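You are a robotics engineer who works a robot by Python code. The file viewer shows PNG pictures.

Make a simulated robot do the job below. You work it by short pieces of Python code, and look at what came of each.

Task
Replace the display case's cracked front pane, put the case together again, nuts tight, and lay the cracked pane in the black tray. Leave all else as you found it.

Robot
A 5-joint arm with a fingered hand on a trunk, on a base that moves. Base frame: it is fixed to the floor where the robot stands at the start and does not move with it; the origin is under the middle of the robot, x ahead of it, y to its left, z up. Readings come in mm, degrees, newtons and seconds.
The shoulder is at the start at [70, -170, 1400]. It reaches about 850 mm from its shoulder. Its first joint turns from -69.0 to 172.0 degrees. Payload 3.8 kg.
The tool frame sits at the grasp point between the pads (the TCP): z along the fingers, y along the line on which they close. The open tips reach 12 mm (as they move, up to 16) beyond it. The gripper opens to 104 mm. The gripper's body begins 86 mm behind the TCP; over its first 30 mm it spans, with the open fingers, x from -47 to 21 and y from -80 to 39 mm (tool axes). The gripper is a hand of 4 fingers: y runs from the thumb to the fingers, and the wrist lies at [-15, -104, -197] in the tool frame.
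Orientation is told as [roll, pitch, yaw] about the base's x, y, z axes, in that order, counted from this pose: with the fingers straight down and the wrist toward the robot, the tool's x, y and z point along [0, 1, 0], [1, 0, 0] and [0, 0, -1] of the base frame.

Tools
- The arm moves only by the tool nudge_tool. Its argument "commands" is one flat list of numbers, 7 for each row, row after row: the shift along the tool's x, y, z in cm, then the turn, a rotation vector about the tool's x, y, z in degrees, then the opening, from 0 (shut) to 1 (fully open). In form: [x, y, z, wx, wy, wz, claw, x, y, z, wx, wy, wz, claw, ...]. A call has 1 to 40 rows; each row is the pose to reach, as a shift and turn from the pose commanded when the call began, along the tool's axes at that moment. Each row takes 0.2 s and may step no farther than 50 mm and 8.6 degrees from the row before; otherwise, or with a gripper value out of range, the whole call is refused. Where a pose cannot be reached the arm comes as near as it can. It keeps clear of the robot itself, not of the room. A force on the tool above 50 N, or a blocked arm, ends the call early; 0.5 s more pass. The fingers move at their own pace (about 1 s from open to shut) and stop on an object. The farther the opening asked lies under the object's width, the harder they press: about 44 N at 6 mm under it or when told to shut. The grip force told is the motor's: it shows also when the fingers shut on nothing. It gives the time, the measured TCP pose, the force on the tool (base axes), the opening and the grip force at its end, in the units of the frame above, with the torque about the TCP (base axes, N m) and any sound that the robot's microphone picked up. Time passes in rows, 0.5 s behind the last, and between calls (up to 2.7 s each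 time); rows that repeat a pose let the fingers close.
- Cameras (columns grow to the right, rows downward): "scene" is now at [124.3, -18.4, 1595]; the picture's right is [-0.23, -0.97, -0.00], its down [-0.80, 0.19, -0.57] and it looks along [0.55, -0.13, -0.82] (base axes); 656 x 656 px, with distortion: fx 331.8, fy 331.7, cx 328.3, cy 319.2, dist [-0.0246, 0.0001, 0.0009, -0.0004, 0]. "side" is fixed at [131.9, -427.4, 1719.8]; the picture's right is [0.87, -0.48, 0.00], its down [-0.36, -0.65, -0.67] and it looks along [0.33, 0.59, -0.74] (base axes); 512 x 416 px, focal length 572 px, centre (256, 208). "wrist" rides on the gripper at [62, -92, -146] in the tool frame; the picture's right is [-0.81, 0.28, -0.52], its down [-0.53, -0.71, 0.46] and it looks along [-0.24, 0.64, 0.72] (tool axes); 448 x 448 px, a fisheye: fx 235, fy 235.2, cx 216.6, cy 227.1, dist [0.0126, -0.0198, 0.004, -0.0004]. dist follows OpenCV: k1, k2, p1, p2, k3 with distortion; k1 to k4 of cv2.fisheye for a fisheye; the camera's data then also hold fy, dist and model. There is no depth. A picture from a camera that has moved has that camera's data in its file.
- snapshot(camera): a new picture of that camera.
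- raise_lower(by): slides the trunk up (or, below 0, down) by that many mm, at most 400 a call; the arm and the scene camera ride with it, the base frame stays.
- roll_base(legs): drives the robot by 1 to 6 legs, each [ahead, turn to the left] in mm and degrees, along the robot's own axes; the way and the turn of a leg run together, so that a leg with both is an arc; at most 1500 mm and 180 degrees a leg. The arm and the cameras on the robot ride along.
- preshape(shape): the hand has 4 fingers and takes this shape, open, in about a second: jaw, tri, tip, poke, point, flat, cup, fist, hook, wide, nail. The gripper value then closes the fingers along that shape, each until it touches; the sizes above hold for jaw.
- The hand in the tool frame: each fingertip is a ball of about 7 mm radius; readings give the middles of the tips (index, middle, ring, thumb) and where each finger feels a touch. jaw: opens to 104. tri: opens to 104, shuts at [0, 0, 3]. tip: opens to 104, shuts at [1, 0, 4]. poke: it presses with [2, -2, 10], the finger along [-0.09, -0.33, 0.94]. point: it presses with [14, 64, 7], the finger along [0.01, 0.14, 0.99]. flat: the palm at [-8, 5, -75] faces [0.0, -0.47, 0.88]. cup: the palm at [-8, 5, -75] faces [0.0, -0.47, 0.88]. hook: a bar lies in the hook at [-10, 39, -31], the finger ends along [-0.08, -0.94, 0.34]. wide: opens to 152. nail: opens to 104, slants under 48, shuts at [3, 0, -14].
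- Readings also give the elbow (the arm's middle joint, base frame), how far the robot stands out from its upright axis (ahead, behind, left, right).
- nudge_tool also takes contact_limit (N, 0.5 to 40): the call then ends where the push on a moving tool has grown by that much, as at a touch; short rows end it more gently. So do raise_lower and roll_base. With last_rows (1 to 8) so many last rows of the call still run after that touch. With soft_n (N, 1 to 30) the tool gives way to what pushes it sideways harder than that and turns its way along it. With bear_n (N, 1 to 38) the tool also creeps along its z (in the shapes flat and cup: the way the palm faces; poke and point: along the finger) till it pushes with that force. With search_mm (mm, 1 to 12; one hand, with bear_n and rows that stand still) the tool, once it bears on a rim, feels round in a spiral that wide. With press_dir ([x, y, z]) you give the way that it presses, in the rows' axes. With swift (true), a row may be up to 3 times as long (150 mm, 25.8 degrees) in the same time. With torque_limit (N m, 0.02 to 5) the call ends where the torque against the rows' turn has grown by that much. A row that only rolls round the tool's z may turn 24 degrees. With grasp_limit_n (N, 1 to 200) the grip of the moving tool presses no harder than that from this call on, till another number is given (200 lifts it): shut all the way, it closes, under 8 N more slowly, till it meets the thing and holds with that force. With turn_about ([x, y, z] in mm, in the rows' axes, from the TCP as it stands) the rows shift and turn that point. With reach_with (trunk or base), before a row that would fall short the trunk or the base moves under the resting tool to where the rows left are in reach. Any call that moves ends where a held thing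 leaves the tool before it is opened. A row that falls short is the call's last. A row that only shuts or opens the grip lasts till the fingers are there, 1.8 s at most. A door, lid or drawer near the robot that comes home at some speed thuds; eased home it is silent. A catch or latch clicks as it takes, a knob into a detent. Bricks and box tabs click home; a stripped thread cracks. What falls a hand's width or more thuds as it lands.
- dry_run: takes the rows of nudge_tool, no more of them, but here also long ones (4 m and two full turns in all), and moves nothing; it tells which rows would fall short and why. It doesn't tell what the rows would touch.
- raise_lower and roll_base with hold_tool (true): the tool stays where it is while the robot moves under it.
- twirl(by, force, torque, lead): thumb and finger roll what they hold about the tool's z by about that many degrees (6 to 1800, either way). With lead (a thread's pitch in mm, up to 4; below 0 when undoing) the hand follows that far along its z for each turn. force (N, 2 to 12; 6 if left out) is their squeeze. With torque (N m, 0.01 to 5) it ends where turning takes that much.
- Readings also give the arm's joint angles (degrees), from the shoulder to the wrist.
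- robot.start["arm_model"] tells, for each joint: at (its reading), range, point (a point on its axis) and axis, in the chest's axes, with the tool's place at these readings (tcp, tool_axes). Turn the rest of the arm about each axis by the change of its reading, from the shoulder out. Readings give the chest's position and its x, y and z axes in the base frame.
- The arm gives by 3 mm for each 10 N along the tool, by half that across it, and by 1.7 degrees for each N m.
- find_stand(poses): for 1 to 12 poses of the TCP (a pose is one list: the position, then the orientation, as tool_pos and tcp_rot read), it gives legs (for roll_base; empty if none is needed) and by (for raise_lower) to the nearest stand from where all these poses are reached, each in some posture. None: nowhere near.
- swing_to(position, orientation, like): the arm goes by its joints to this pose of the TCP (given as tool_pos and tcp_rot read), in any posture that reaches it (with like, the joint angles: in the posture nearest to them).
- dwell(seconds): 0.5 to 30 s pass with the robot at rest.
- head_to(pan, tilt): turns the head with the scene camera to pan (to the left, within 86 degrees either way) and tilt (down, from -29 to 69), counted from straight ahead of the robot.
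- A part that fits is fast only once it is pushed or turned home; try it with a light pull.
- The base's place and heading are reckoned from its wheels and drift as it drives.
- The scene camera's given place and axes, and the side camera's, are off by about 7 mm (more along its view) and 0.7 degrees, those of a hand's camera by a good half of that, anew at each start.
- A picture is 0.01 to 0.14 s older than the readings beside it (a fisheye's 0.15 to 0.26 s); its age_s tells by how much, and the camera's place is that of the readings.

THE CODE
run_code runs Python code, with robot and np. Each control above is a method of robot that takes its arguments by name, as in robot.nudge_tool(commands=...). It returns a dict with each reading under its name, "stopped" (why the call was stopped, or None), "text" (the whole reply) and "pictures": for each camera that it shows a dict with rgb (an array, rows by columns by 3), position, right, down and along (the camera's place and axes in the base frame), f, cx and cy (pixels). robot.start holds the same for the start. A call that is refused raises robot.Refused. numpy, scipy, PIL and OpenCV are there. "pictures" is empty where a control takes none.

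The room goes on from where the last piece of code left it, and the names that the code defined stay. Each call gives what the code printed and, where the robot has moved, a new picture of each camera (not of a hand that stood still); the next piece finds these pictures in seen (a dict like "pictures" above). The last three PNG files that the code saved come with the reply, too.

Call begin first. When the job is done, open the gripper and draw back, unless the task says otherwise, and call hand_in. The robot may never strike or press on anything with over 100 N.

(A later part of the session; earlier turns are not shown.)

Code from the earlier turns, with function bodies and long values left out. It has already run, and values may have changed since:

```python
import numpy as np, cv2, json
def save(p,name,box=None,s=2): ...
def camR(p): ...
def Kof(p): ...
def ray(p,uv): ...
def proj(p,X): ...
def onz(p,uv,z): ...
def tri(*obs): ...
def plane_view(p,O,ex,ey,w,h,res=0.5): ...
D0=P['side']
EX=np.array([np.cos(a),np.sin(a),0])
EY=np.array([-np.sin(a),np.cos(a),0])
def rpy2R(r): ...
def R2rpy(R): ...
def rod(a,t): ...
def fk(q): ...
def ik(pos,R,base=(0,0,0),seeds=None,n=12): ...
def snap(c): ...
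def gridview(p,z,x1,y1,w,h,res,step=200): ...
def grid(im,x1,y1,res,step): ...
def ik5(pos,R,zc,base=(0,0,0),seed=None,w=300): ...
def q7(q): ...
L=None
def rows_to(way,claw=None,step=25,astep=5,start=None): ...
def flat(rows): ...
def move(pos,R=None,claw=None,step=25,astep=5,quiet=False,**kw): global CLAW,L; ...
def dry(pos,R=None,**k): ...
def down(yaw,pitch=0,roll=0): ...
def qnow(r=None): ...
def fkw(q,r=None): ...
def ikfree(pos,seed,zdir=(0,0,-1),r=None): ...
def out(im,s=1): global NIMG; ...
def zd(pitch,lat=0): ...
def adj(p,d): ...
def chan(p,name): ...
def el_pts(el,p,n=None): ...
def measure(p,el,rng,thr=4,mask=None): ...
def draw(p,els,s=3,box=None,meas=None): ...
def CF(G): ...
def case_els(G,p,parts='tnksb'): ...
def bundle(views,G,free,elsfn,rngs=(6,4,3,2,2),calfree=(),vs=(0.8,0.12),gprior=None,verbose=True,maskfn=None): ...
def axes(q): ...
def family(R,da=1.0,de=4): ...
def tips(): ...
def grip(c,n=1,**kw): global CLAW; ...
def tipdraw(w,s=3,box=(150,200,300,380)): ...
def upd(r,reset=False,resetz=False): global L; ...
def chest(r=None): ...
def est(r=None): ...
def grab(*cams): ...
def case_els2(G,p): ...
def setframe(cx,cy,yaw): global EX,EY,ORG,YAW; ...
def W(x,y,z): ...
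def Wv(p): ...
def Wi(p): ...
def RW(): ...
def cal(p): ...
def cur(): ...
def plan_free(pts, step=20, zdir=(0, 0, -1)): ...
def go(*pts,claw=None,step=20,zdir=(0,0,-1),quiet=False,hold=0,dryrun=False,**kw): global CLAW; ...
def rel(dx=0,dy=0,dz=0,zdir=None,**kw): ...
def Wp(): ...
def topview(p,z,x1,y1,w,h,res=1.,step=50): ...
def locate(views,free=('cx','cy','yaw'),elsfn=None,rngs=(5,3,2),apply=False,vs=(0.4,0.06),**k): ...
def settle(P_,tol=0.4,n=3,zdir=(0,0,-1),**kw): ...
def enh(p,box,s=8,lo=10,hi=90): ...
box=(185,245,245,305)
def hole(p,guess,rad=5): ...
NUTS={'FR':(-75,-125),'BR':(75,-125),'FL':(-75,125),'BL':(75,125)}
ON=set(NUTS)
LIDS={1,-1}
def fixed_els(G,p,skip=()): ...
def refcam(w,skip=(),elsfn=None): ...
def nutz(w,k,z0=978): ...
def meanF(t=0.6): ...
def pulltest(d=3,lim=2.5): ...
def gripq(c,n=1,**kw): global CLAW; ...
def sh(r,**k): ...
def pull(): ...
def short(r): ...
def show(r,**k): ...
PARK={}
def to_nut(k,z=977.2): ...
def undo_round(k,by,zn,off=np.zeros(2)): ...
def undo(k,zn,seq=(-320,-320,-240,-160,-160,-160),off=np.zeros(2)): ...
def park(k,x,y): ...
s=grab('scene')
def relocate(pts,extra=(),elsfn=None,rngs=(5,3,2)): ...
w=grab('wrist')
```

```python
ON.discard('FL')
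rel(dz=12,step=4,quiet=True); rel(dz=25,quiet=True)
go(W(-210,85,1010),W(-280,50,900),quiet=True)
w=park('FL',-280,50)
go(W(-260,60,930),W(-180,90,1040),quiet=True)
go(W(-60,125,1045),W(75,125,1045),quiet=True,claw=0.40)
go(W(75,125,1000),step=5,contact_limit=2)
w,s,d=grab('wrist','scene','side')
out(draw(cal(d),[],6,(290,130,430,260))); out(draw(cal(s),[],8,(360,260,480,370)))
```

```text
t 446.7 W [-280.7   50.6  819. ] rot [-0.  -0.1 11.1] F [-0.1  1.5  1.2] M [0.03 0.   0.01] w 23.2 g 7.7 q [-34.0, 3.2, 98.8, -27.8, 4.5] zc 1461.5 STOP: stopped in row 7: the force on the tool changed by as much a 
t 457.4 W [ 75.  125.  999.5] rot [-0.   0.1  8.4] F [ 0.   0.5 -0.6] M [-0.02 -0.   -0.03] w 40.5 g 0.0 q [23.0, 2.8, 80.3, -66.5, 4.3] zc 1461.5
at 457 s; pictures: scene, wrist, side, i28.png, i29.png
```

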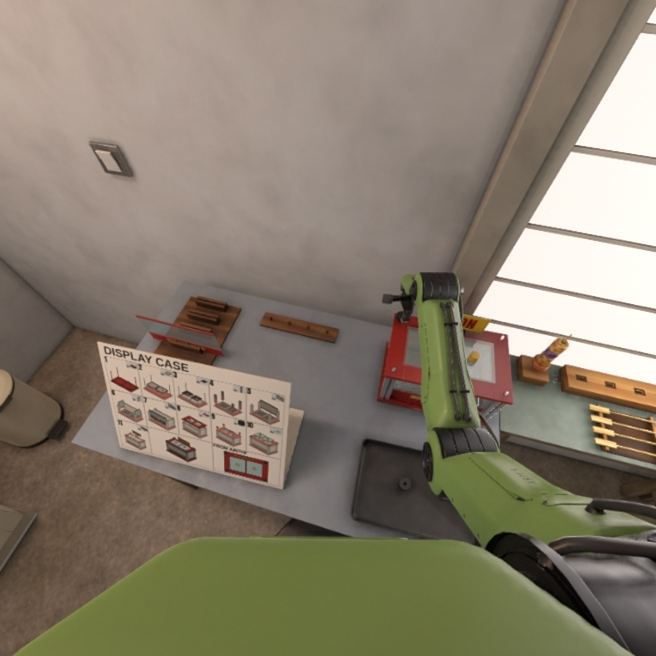

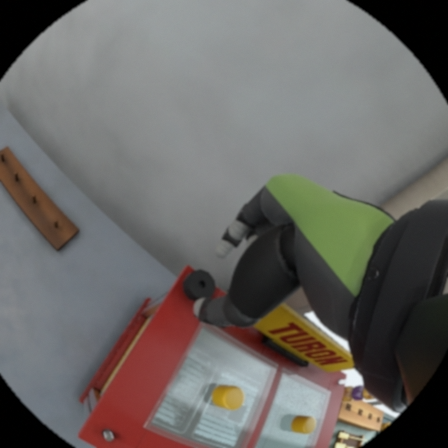

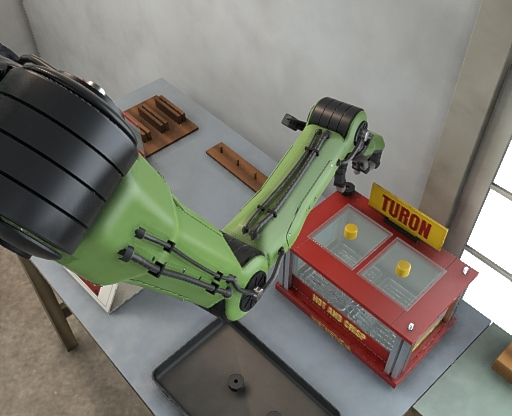

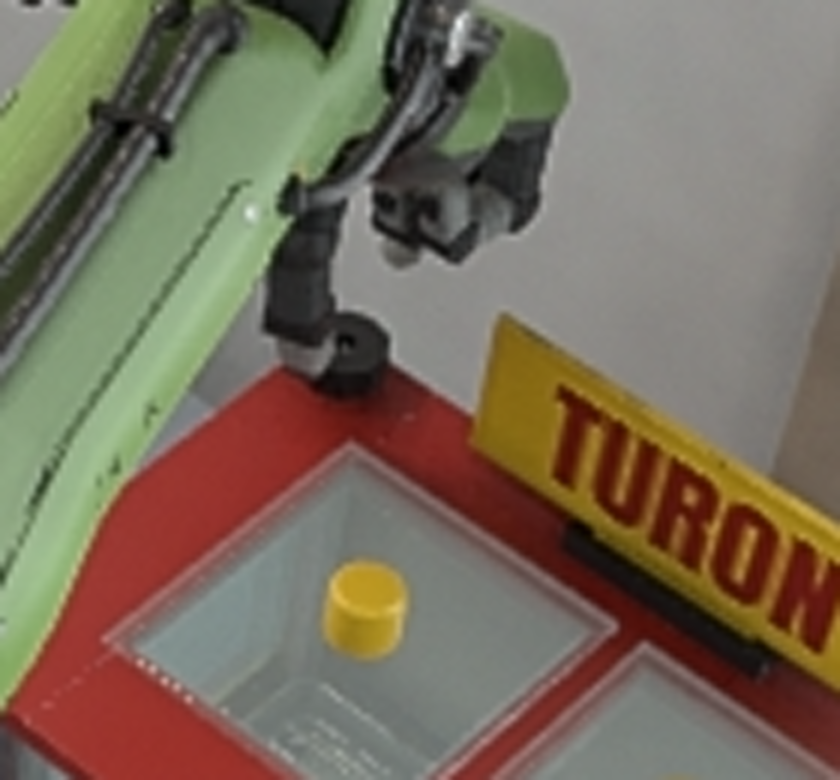

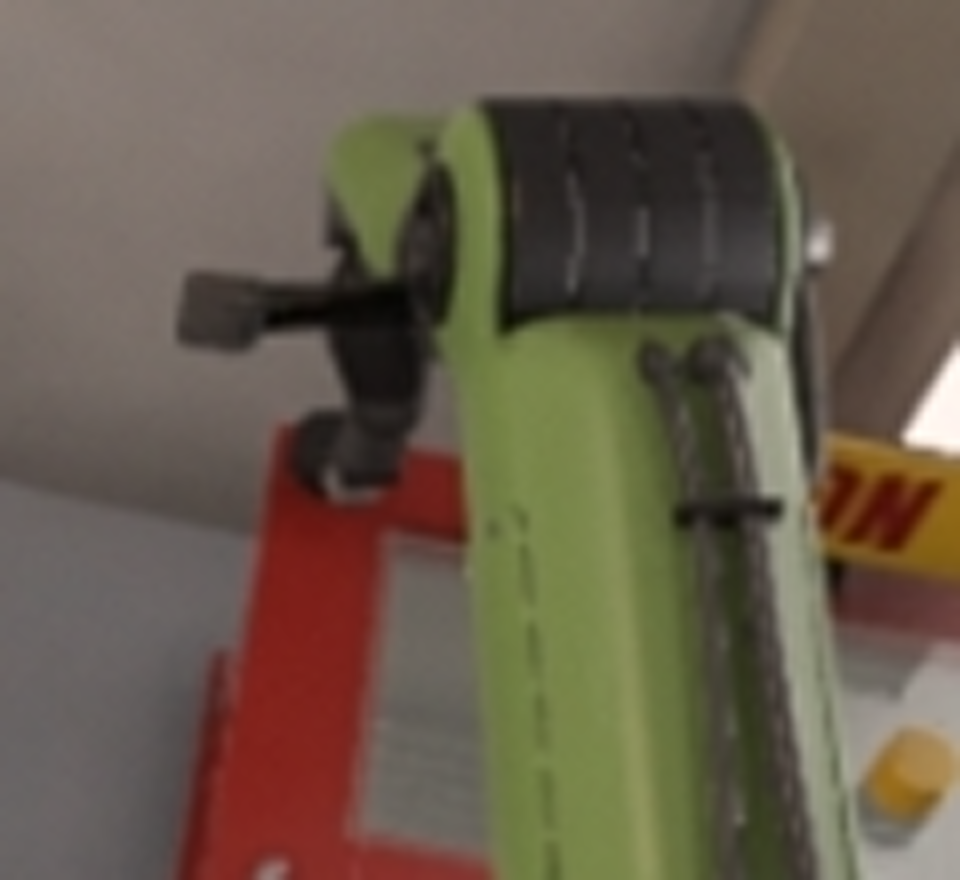

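```python
w=to_nut('BL')
grip(0,n=2,grasp_limit_n=6); print(L.get('touch'))
w=grab('wrist'); print(nutz(w,'BL'))
off=Wp()[:2]-NUTS['BL']; print(off)
print(undo('BL',977.5,seq=(-320,-320,-320,-160,-160,-160),off=off*0.6))
```

```text
shift in case frame [-0.77 -1.34] dyaw -0.29
target [ 74.9 123.3 977.2]
at [ 74.9 123.7 976.8] [-0.   0.1  8.4]
t 463.5 W [ 74.7 123.6 977.4] rot [0.  0.1 8.4] F [ 1.8  1.3 -0.3] M [-0.02 -0.06  0.02] w 22.0 g 6.1 q [22.5, 2.8, 76.6, -62.3, 4.4] zc 1459.9   {'mean force': [0.73, 0.37, 0.0]}
[[1.2, 13.0, 5.1], None, None, [-1.2, -13.0, 2.3]]
(977.82, [-0.4, -0.6], [214.35, 274.79])
[-0.32 -1.37]
rolled -321.0 10 None width 34.2 nut (978.35, [-0.4, -0.6], [214.88, 273.47])
rolled -319.0 10 None width 33.7 nut (979.41, [-0.5, -0.8], [215.27, 273.86])
rolled -318.0 10 None width 32.1 nut (980.66, [-0.4, -0.6], [214.68, 275.26])
pull: rose 0.5 stopped 22.2 6.2 [-0.8, -0.3, 1.1]
rolled -160.0 5 None width 31.1 nut (981.12, [-0.7, -1.1], [214.39, 276.25])
pull: rose 5.6 FREE? 25.5 7.9 [1.5, 0.7, 0.3]
True
at 556 s; pictures: scene, wrist, side, i30.png
```

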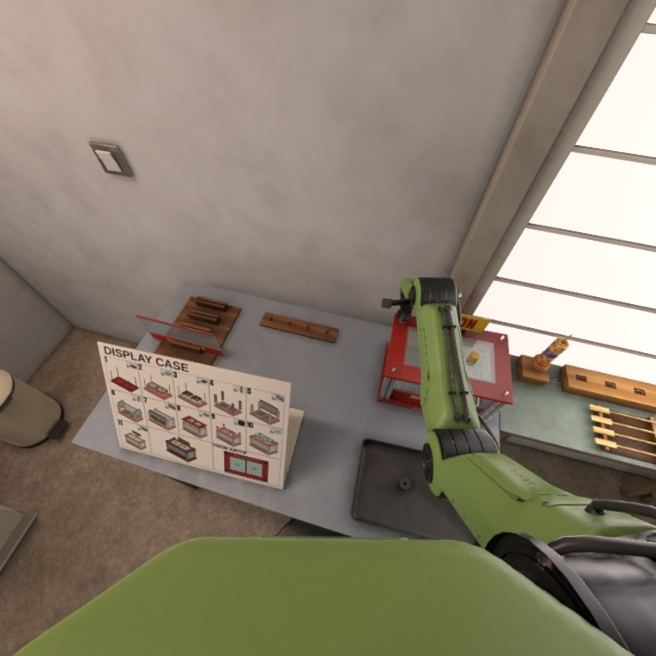

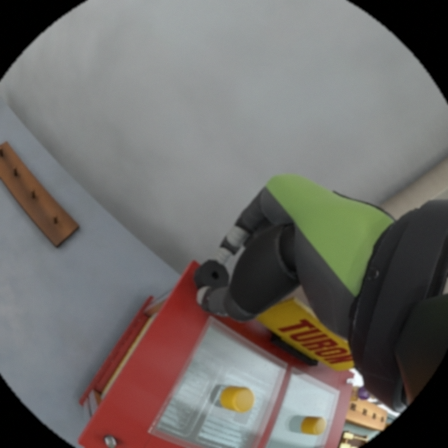

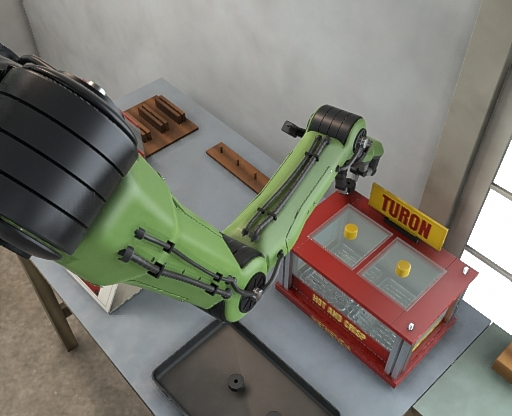

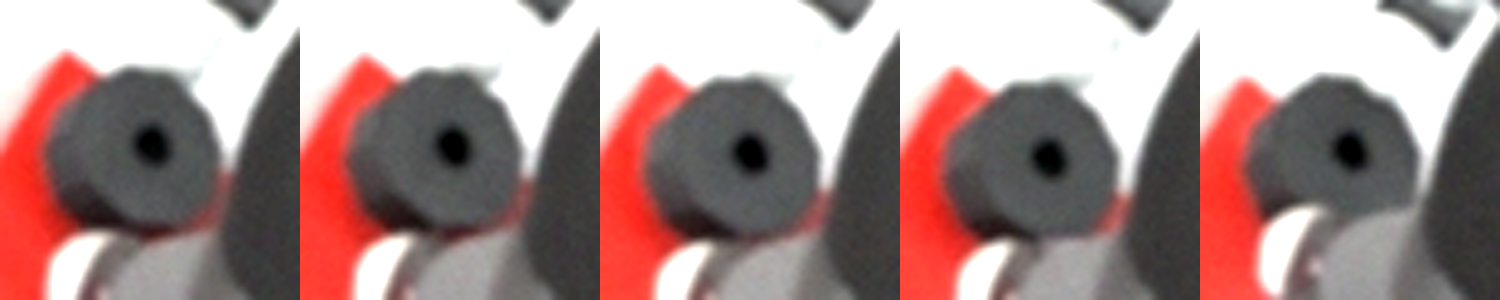

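```python
ON.discard('BL')
rel(dz=12,step=4,quiet=True); rel(dz=25,quiet=True)
go(W(-60,120,1025),W(-210,60,1010),W(-280,4,900),quiet=True)
w=park('BL',-280,4)
go(W(-260,40,930),W(-170,90,1050),quiet=True)
def basepose():
    c,A=chest(); return Wi(c)[:2].round(1),round(np.degrees(np.arctan2(A[1,0],A[0,0]))-YAW,2),round(c[2],1)
print(basepose())
def drive(legs,**k):
    r=robot.roll_base(legs=legs,**k); show(r,reset=True); print('   base',basepose()); return r
h=basepose()[1]
drive([[0,-10-h],[-150,0],[0,21],[128,0],[0,-11]])
s=grab('scene')
```

```text
t 568.0 W [-279.9    3.6  820.2] rot [0.1 0.  7.7] F [-0.7 -0.   1.2] M [ 0.   -0.03  0.  ] w 25.5 g 7.9 q [-35.6, 10.2, 98.8, -26.6, 14.0] zc 1460.5 STOP: stopped in row 7: the force on the tool changed by as much a 
(array([-567.9,  164.6]), np.float64(12.95), np.float64(1460.5))
t 579.0 W [-217.3   51.2 1050.5] rot [-0.  -0.  -1.8] F [ 0.3 -0.4 -0.4] M [ 0.    0.01 -0.01] w 39.1 g 0.1 q [-15.3, 1.6, 136.7, -84.4, 2.5] zc 1460.8   
   base (array([-588.,  214.]), np.float64(-0.17), np.float64(1460.5))
at 579 s; pictures: scene, wrist, side
```

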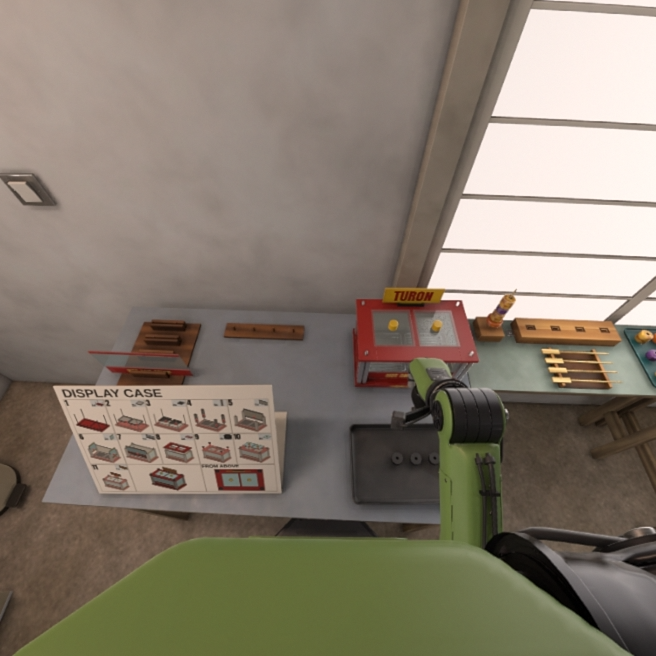

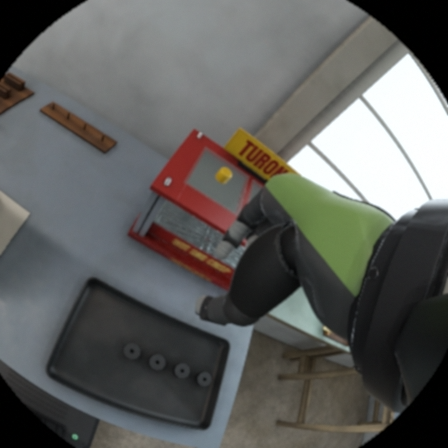

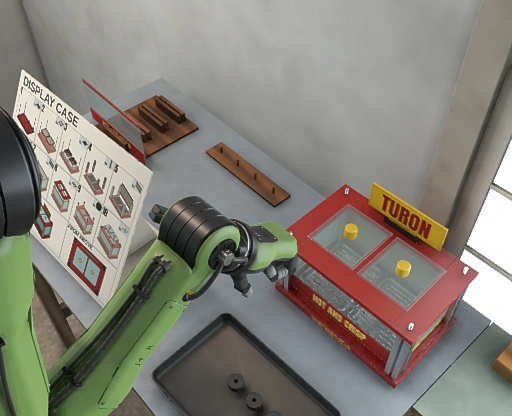

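```python
show(robot.preshape(shape='tri'),quiet=True); gripq(0.38)
G_,cs=relocate([(-110,-50,1040),(-40,-90,1030),(-30,0,1030),(0,54,1020)],extra=[s],rngs=(8,5,3,2))
def tv(p,z,x1,y1,w,h,res=0.25,step=20): 
    im=plane_view(p,W(x1,y1,z),-EY,-EX,w,h,res); return tgrid(im,x1,y1,res,step)
def tgrid(im,x1,y1,res,step):
    im=im.copy(); H,Wd=im.shape[:2]
    for y in range(int(y1//step*step),int(y1-Wd*res),-step):
        u=int((y1-y)/res); cv2.putText(im,str(y),(u+2,12),0,0.4,(0,255,255))
        for x in range(int(x1//step*step),int(x1-H*res),-step):
            v=int((x1-x)/res); cv2.drawMarker(im,(u,v),(0,255,255),0,5,1)
    for x in range(int(x1//step*step),int(x1-H*res),-step): cv2.putText(im,str(x),(2,int((x1-x)/res)-2),0,0.4,(0,255,255))
    return im
LIDREF=cs
out(tv(cs[2],964.3,110,160,320,220)); out(tv(cal(D0),964.3,110,160,320,220))
```

```text
{'cx': '591.00±0.26', 'cy': '-11.66±0.25', 'yaw': '15.07±0.07'}
n,med [(130, 0.2), (128, 0.19), (112, 0.44), (88, 0.21), (93, 0.43)]
shift in case frame [-0.2  -0.28] dyaw 0.01
at 588 s; pictures: scene, wrist, side, i31.png, i32.png
```

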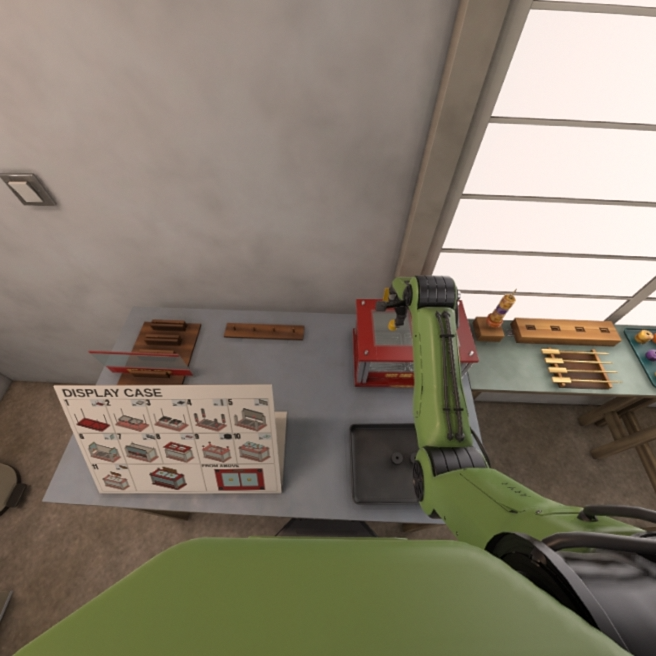

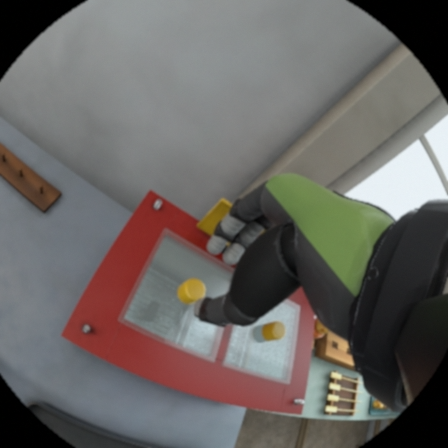

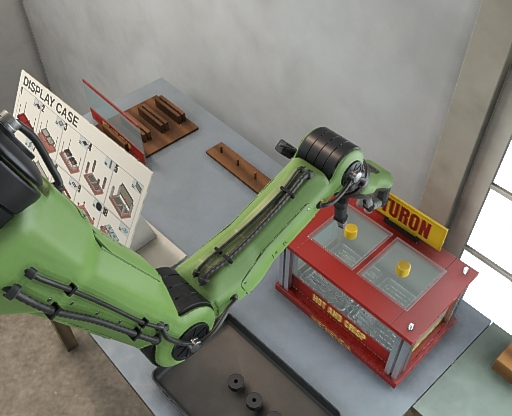

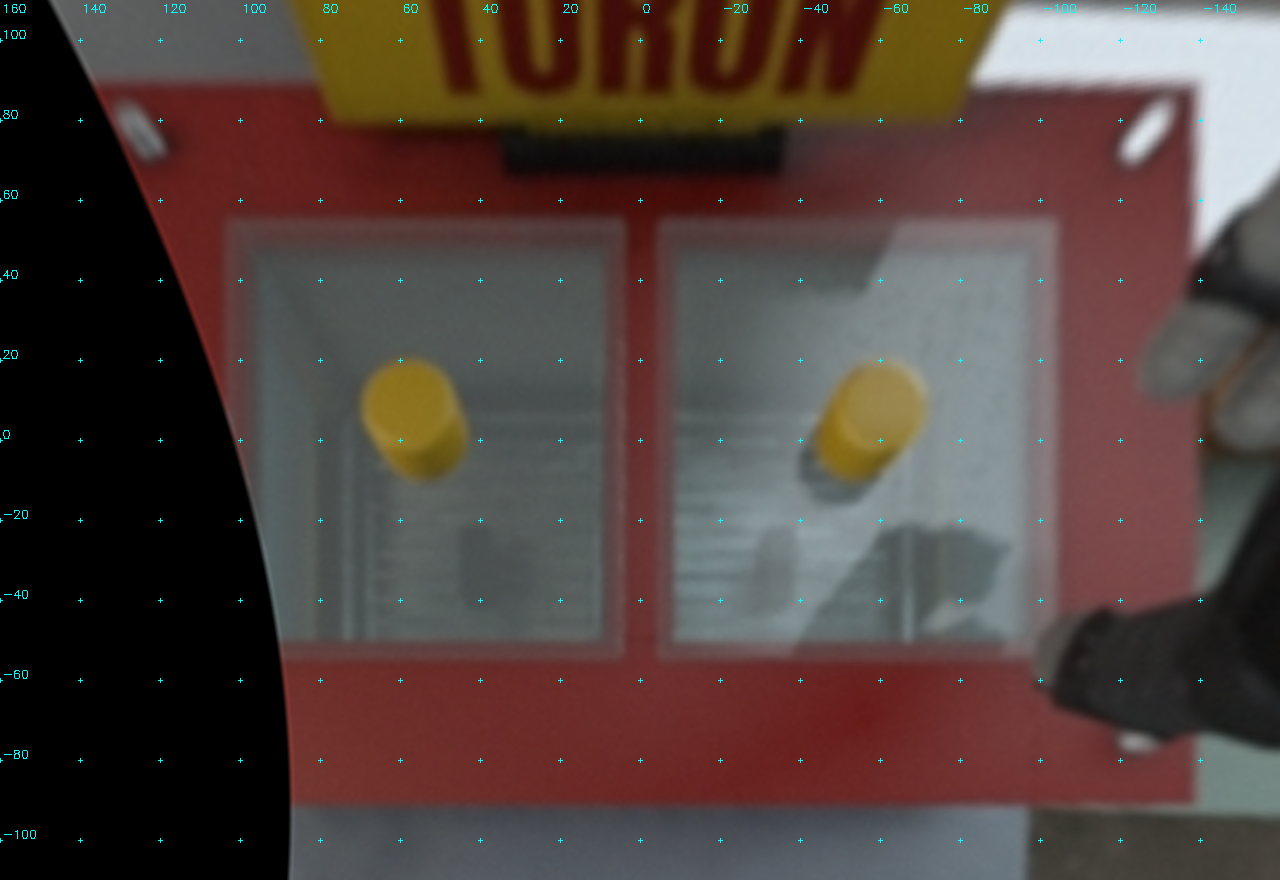

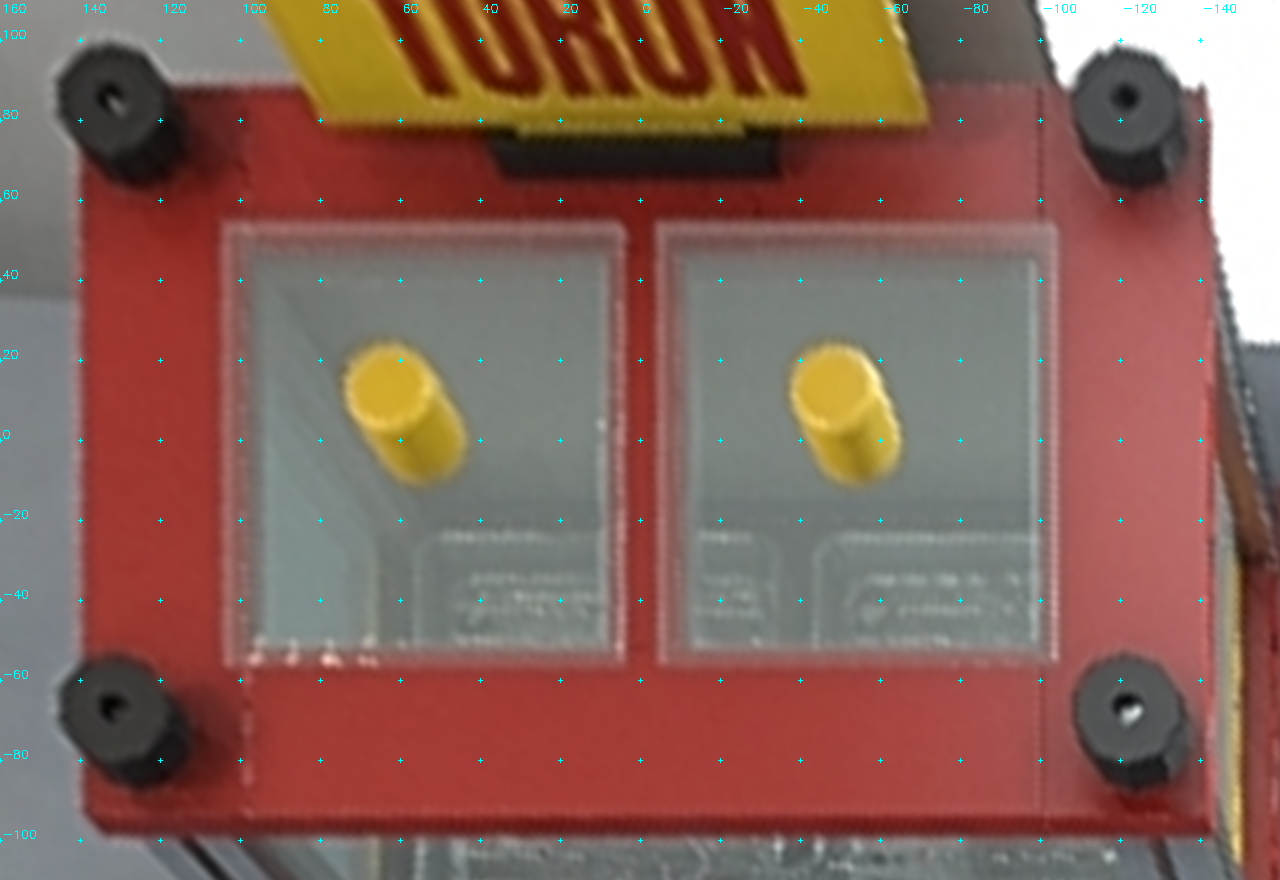

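```python
tgt=W(-0.8,54.4,978.5)
go(tgt+[0,0,15],step=6,quiet=True,contact_limit=3); go(tgt,step=3,contact_limit=3); settle(tgt,tol=0.5,n=2,contact_limit=3)
F0=meanF(1.0)
grip(0,n=3,grasp_limit_n=10); print(L.get('touch'),L['fingertips'])
LP={1:(Wp(),R2rpy(RW().T@est()[1]))}
w0=grab('wrist')
rel(dz=8,step=2,contact_limit=4)
rel(dz=25,step=5,contact_limit=4); print('weight',meanF(1.5)-F0)
w,d=grab('wrist','side')
out(np.hstack([draw(cal(w0),[],3,(80,150,330,400)),draw(cal(w),[],3,(80,150,330,400))])); out(draw(cal(d),[],5,(270,150,470,330)))
```

```text
t 591.2 W [ -0.1  54.  977.7] rot [-0.2  0.  -0.6] F [ 0.3 -0.7 -0.3] M [ 0.    0.01 -0.02] w 38.6 g 0.1 q [17.5, 0.5, 84.3, -64.8, 0.5] zc 1460.9   
at [ -1.1  54.3 978. ] [ 0.2  0.  -1.1]
t 595.2 W [ -0.2  54.3 978.7] rot [ 0.2 -0.1 -1.1] F [ 0.7  0.5 -0.8] M [-0.   -0.05  0.01] w 13.5 g 8.5 q [17.4, 0.5, 84.7, -65.0, 1.1] zc 1460.9   {'mean force': [0.18, -0.19, 0.19]}
[[5.6, 8.6, 3.2], [-6.1, 9.2, 3.6], None, [-0.1, -10.6, 3.8]] [[8.9, 12.9, 4.0], [-8.1, 13.4, 3.6], [-25.2, -5.6, -64.2], [-0.2, -15.8, 2.8]]
t 596.5 W [ -0.6  54.8 986.3] rot [ 0.2 -0.  -1.2] F [-0.9  0.  -1.6] M [-0.02 -0.03  0.02] w 13.2 g 9.8 q [17.6, 0.5, 85.9, -66.5, 1.2] zc 1460.9   
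t 597.9 W [  -0.6   55.1 1011.8] rot [ 0.2 -0.1 -1.2] F [ 0.2 -0.8 -1.6] M [0.08 0.01 0.02] w 13.6 g 10.1 q [18.3, 0.5, 90.0, -71.3, 1.2] zc 1460.9   
weight [-0.09 -0.2  -1.1 ]
at 599 s; pictures: scene, wrist, side, i33.png, i34.png
```

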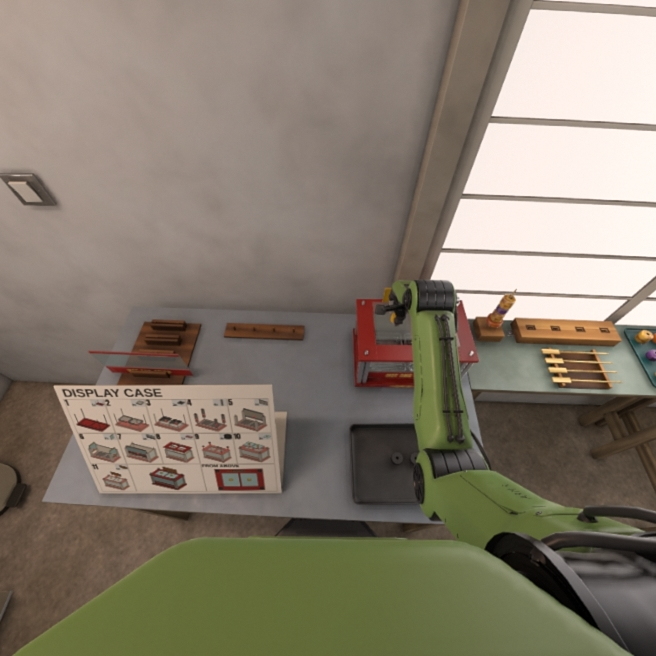

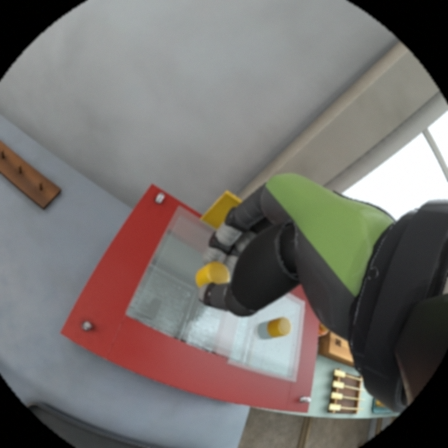

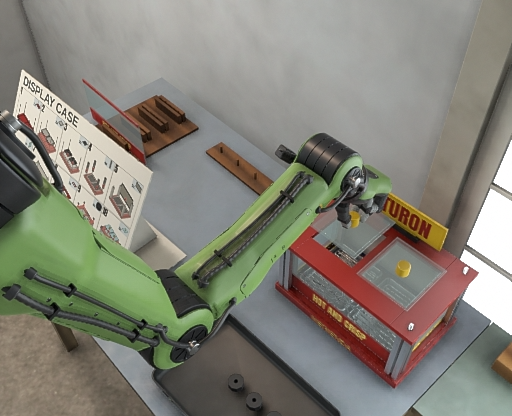

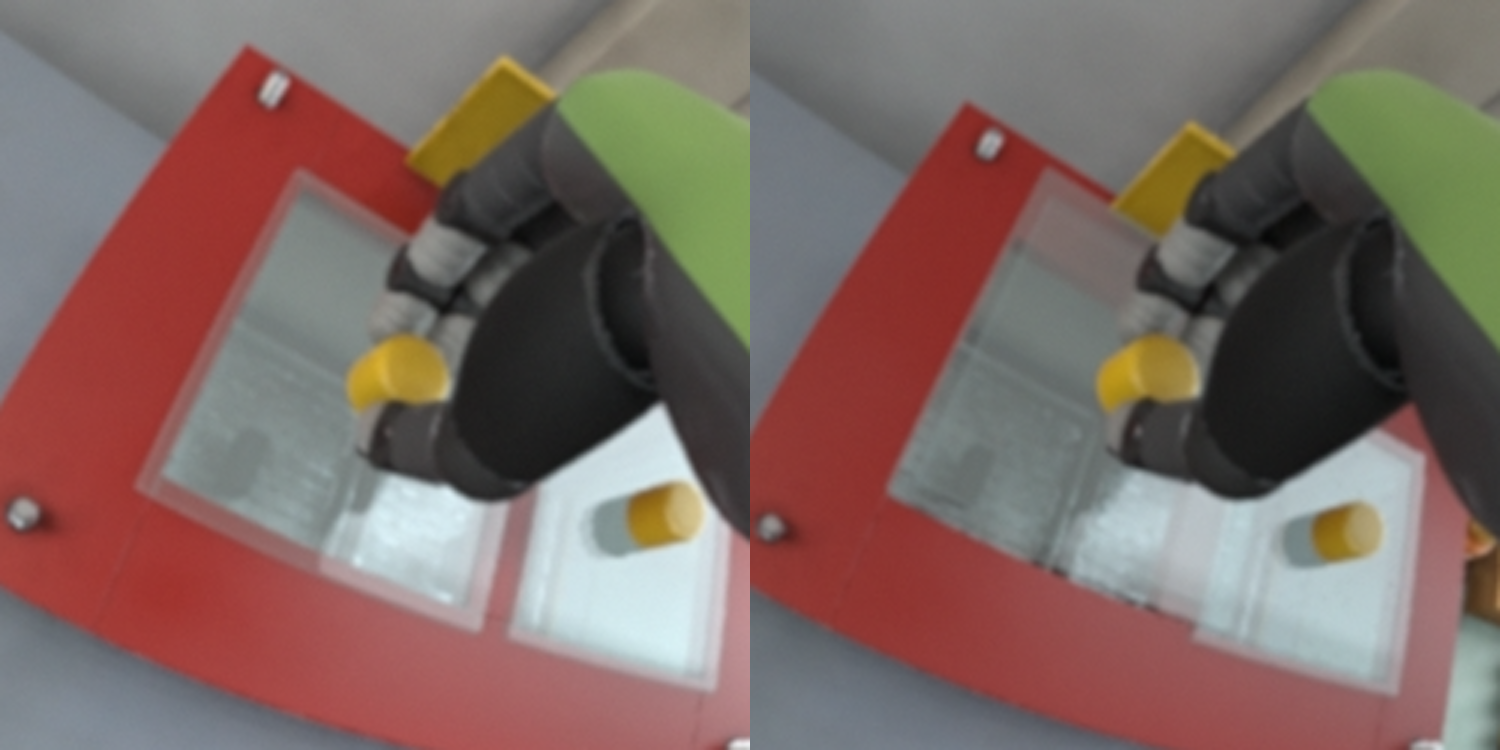

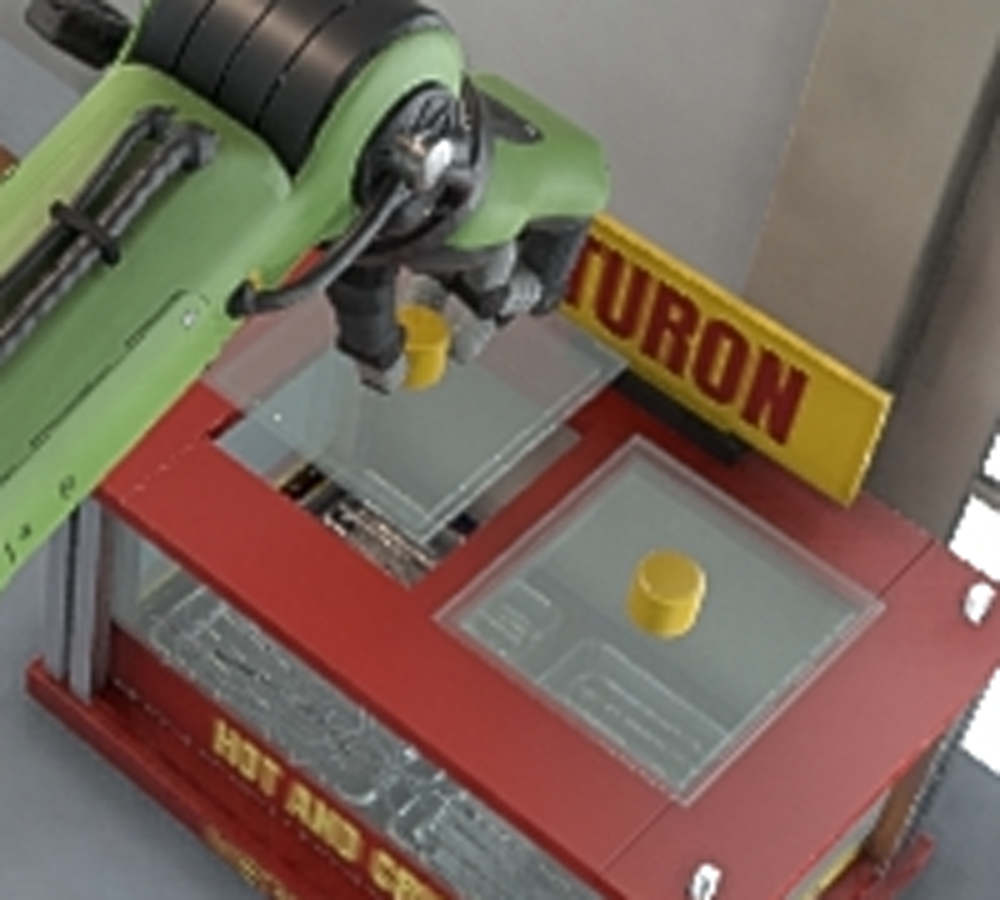

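```python
LIDS.discard(1)
go(W(-105,56,1020),quiet=True)
drive([[0,20]])
go(W(-105,240,1020),quiet=True)
w,s=grab('wrist','scene')
go(W(-105,240,850),step=15,contact_limit=3)
w=grab('wrist')
```

```text
t 602.6 W [ -79.1  231.  1020.6] rot [-0.1  0.  19.2] F [-0.1 -0.2 -1.2] M [ 0.02 -0.01  0.  ] w 13.2 g 10.0 q [2.0, 0.6, 113.4, -78.4, 0.9] zc 1460.9   
   base (array([-589.7,  214.6]), np.float64(19.97), np.float64(1460.9))
t 610.5 W [-105.8  240.   850. ] rot [-0.1  0.1 21.8] F [-0.2 -0.3 -1.5] M [-0.01  0.   -0.01] w 13.3 g 10.4 q [-2.7, -1.4, 83.8, -44.2, -2.4] zc 1460.7
at 611 s; pictures: scene, wrist, side
```

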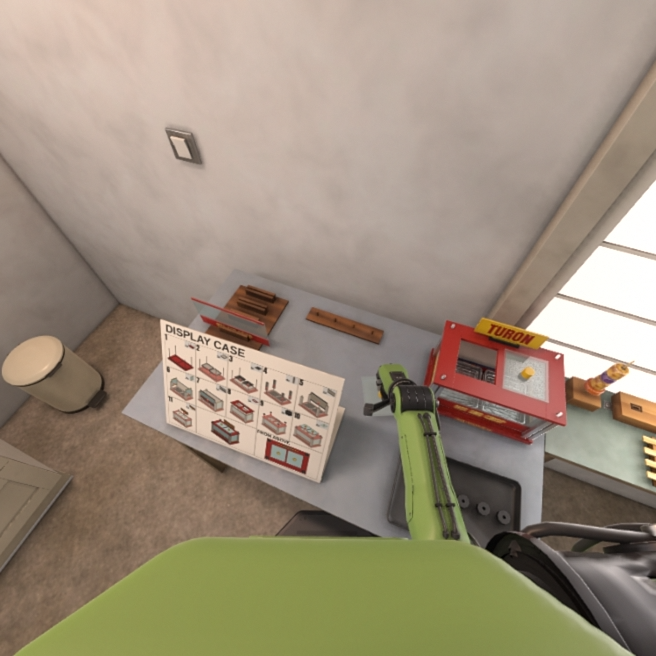

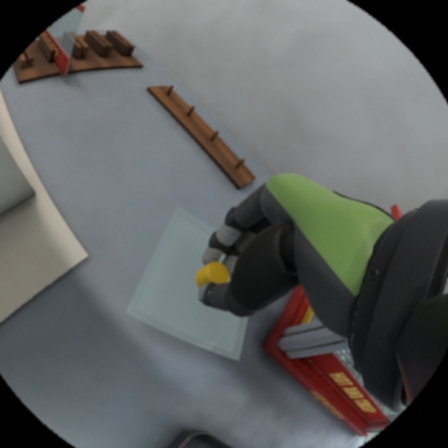

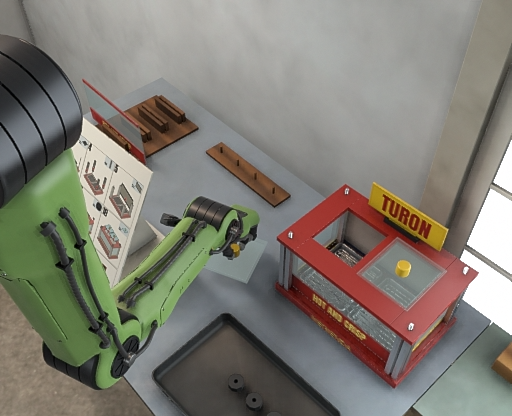

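```python
rel(dz=-18,step=4,contact_limit=2.5,quiet=True)
rel(dz=-20,step=1.5,contact_limit=2.5)
LP[1]+=(Wp(),R2rpy(RW().T@est()[1]))
gripq(0.36,n=2)
rel(dz=35,step=10,quiet=True)
w=grab('wrist'); out(draw(cal(w),[],3,(80,150,330,400)))
go(W(-105,240,1030),quiet=True)
drive([[0,-20]])
LIDS={-1}
G_,cs=relocate([(-60,-90,1030),(0,-54.4,1020)])
tgt=W(-0.8,-54.2,978.5)
go(tgt+[0,0,15],step=6,quiet=True,contact_limit=3); go(tgt,step=3,contact_limit=3,quiet=True); settle(tgt,tol=0.5,n=2,contact_limit=3)
grip(0,n=3,grasp_limit_n=10); print(L.get('touch'))
LP[-1]=(Wp(),R2rpy(RW().T@est()[1]))
rel(dz=8,step=2,contact_limit=4,quiet=True)
rel(dz=30,step=5,contact_limit=4)
```

```text
t 614.0 W [-105.6  240.9  823.1] rot [ 0.   0.1 21.8] F [ 0.2 -0.4 -0.1] M [-0.02 -0.03 -0.01] w 14.5 g 10.2 q [-1.2, -1.4, 76.5, -38.4, -2.3] zc 1460.7 STOP: stopped in row 8: the force on the tool changed by as much a 
t 620.7 W [-124.9   71.3 1029.2] rot [ 0.1 -0.   2.3] F [-0.2 -0.  -0.2] M [-0.    0.03  0.  ] w 37.5 g 0.2 q [-0.8, -1.9, 118.4, -80.7, -3.0] zc 1461.3   
   base (array([-588.3,  214.6]), np.float64(-0.08), np.float64(1460.8))
{'cx': '591.19±0.36', 'cy': '-13.12±0.37', 'yaw': '15.14±0.11'}
n,med [(94, 0.27), (73, 0.39)]
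shift in case frame [-0.19 -1.46] dyaw 0.07
at [ -1.  -54.4 978. ] [ -0.4   0.3 -18.2]
t 630.0 W [ -0.8 -54.7 977.5] rot [ -0.4   0.3 -18.2] F [ 0.5 -0.1 -0.8] M [0.01 0.02 0.04] w 15.2 g 7.1 q [18.0, 11.5, 82.0, -65.1, 17.8] zc 1462.0   {'mean force': [0.22, -0.32, 0.08]}
[[5.9, 8.9, 3.5], [-4.9, 8.1, 3.8], None, [0.7, -10.7, 3.0]]
t 632.9 W [  -0.7  -55.1 1015.2] rot [ -0.5   0.3 -19.3] F [ 0.8 -0.6 -1.1] M [-0.01 -0.01 -0.01] w 13.8 g 9.9 q [19.0, 12.2, 88.1, -72.4, 18.6] zc 1462.0
at 633 s; pictures: scene, wrist, side, i35.png
```

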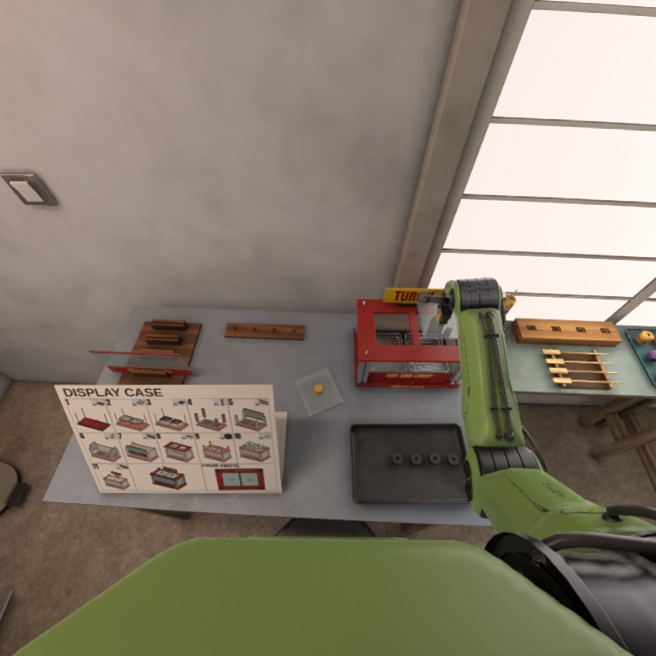

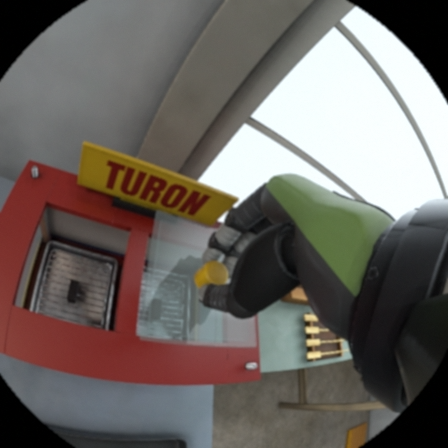

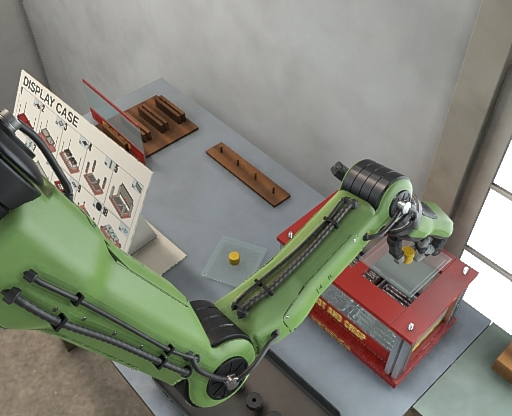

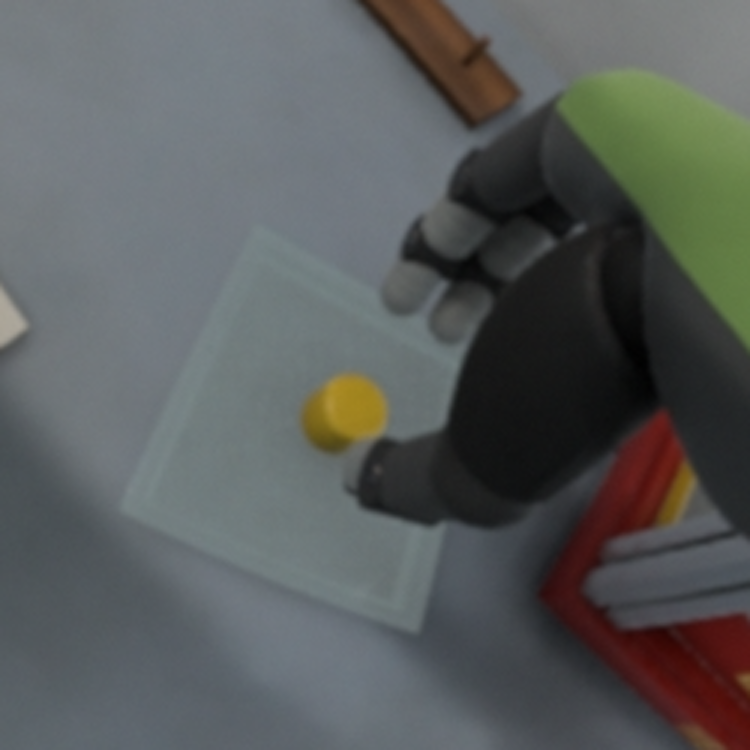

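```python
LIDS=set()
go(W(-60,-54,1020),W(-150,50,1020),quiet=True)
drive([[0,18]])
go(W(-230,170,1000),quiet=True)
drive([[0,15]])
go(W(-265,239,1000),W(-265,239,860),quiet=True)
w,s=grab('wrist','scene')
out(tv(cal(w),841,-140,360,260,260,0.3))
```

```text
t 636.9 W [-120.3  196.1 1019.4] rot [ 0.2 -0.2 15.7] F [ 1.1  0.2 -1.2] M [ 0.02 -0.01 -0.03] w 13.4 g 9.9 q [-5.8, 1.8, 121.5, -78.6, 3.3] zc 1460.1   
   base (array([-588.8,  216.4]), np.float64(18.13), np.float64(1461.6))
t 640.0 W [-229.1  264.8 1000.4] rot [-0.1  0.1 33.1] F [ 0.3  1.3 -1.5] M [-0.05 -0.02  0.02] w 13.4 g 10.0 q [-26.9, 0.4, 133.5, -69.8, 0.5] zc 1460.4   
   base (array([-588.4,  215.5]), np.float64(33.27), np.float64(1461.3))
at 642 s; pictures: scene, wrist, side, i36.png
```

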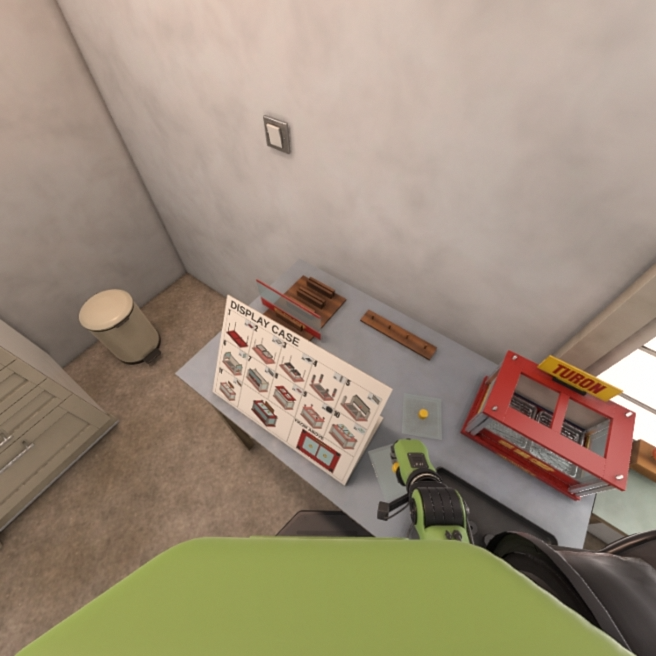

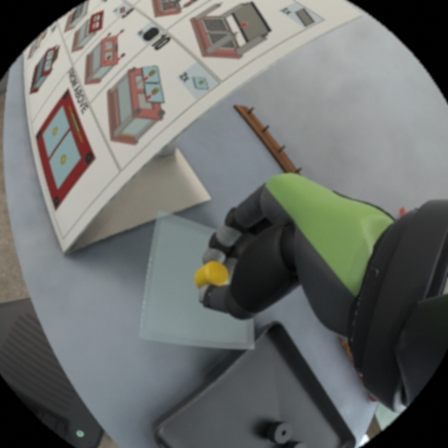

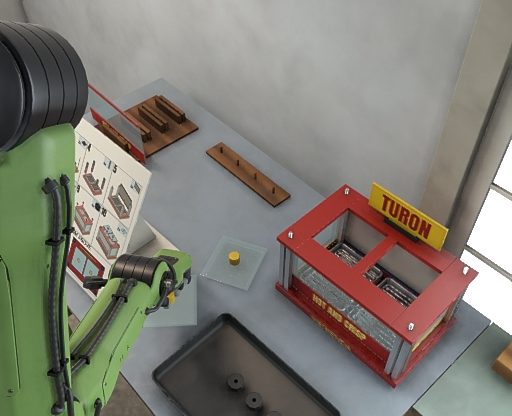

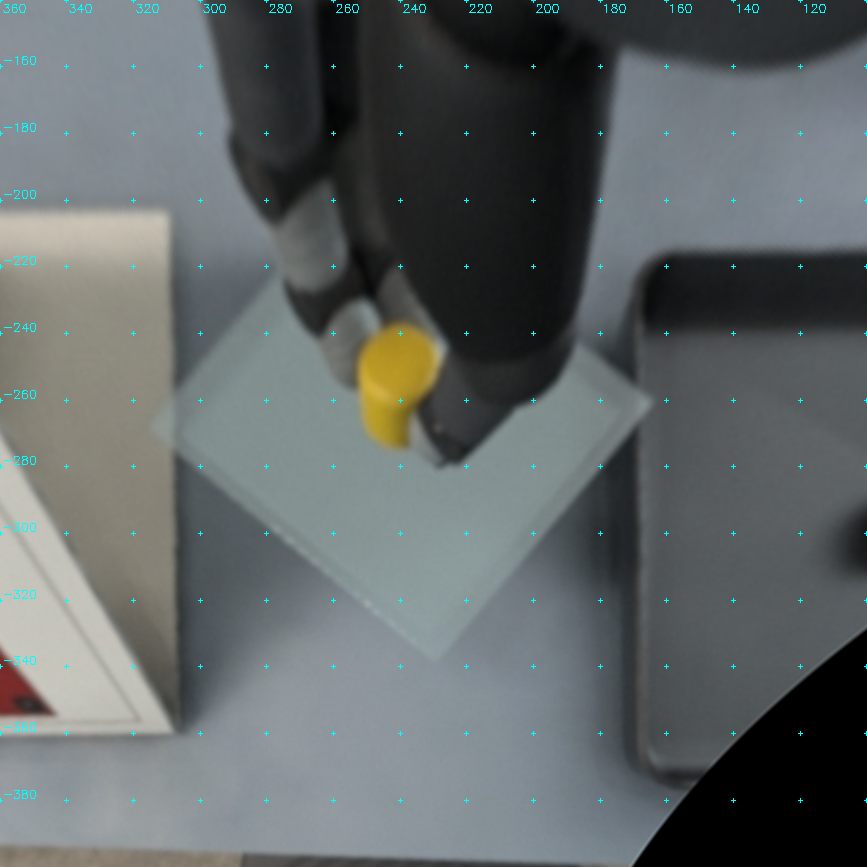

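```python
go(W(-265,242.5,850),quiet=True)
go(W(-265,242.5,830),step=3,contact_limit=2.5)
if not L['stopped']: rel(dz=-14,step=1.5,contact_limit=2.5)
w=grab('wrist'); out(tv(cal(w),808,-140,360,260,260,0.3))
```

```text
t 645.0 W [-264.3  243.   830. ] rot [ 0.   0.1 33.1] F [-0.4  0.2 -0.6] M [-0.02  0.01 -0.02] w 14.6 g 10.3 q [-30.1, 0.1, 100.1, -33.1, 0.2] zc 1460.4   
t 647.1 W [-264.2  242.3  822.1] rot [-0.  -0.  33.1] F [-0.1 -0.2 -0.7] M [ 0.04 -0.05  0.  ] w 14.9 g 9.4 q [-29.6, 0.2, 98.1, -31.5, 0.3] zc 1460.4 STOP: stopped in row 8: the force on the tool changed by as much a
at 647 s; pictures: scene, wrist, side, i37.png
```

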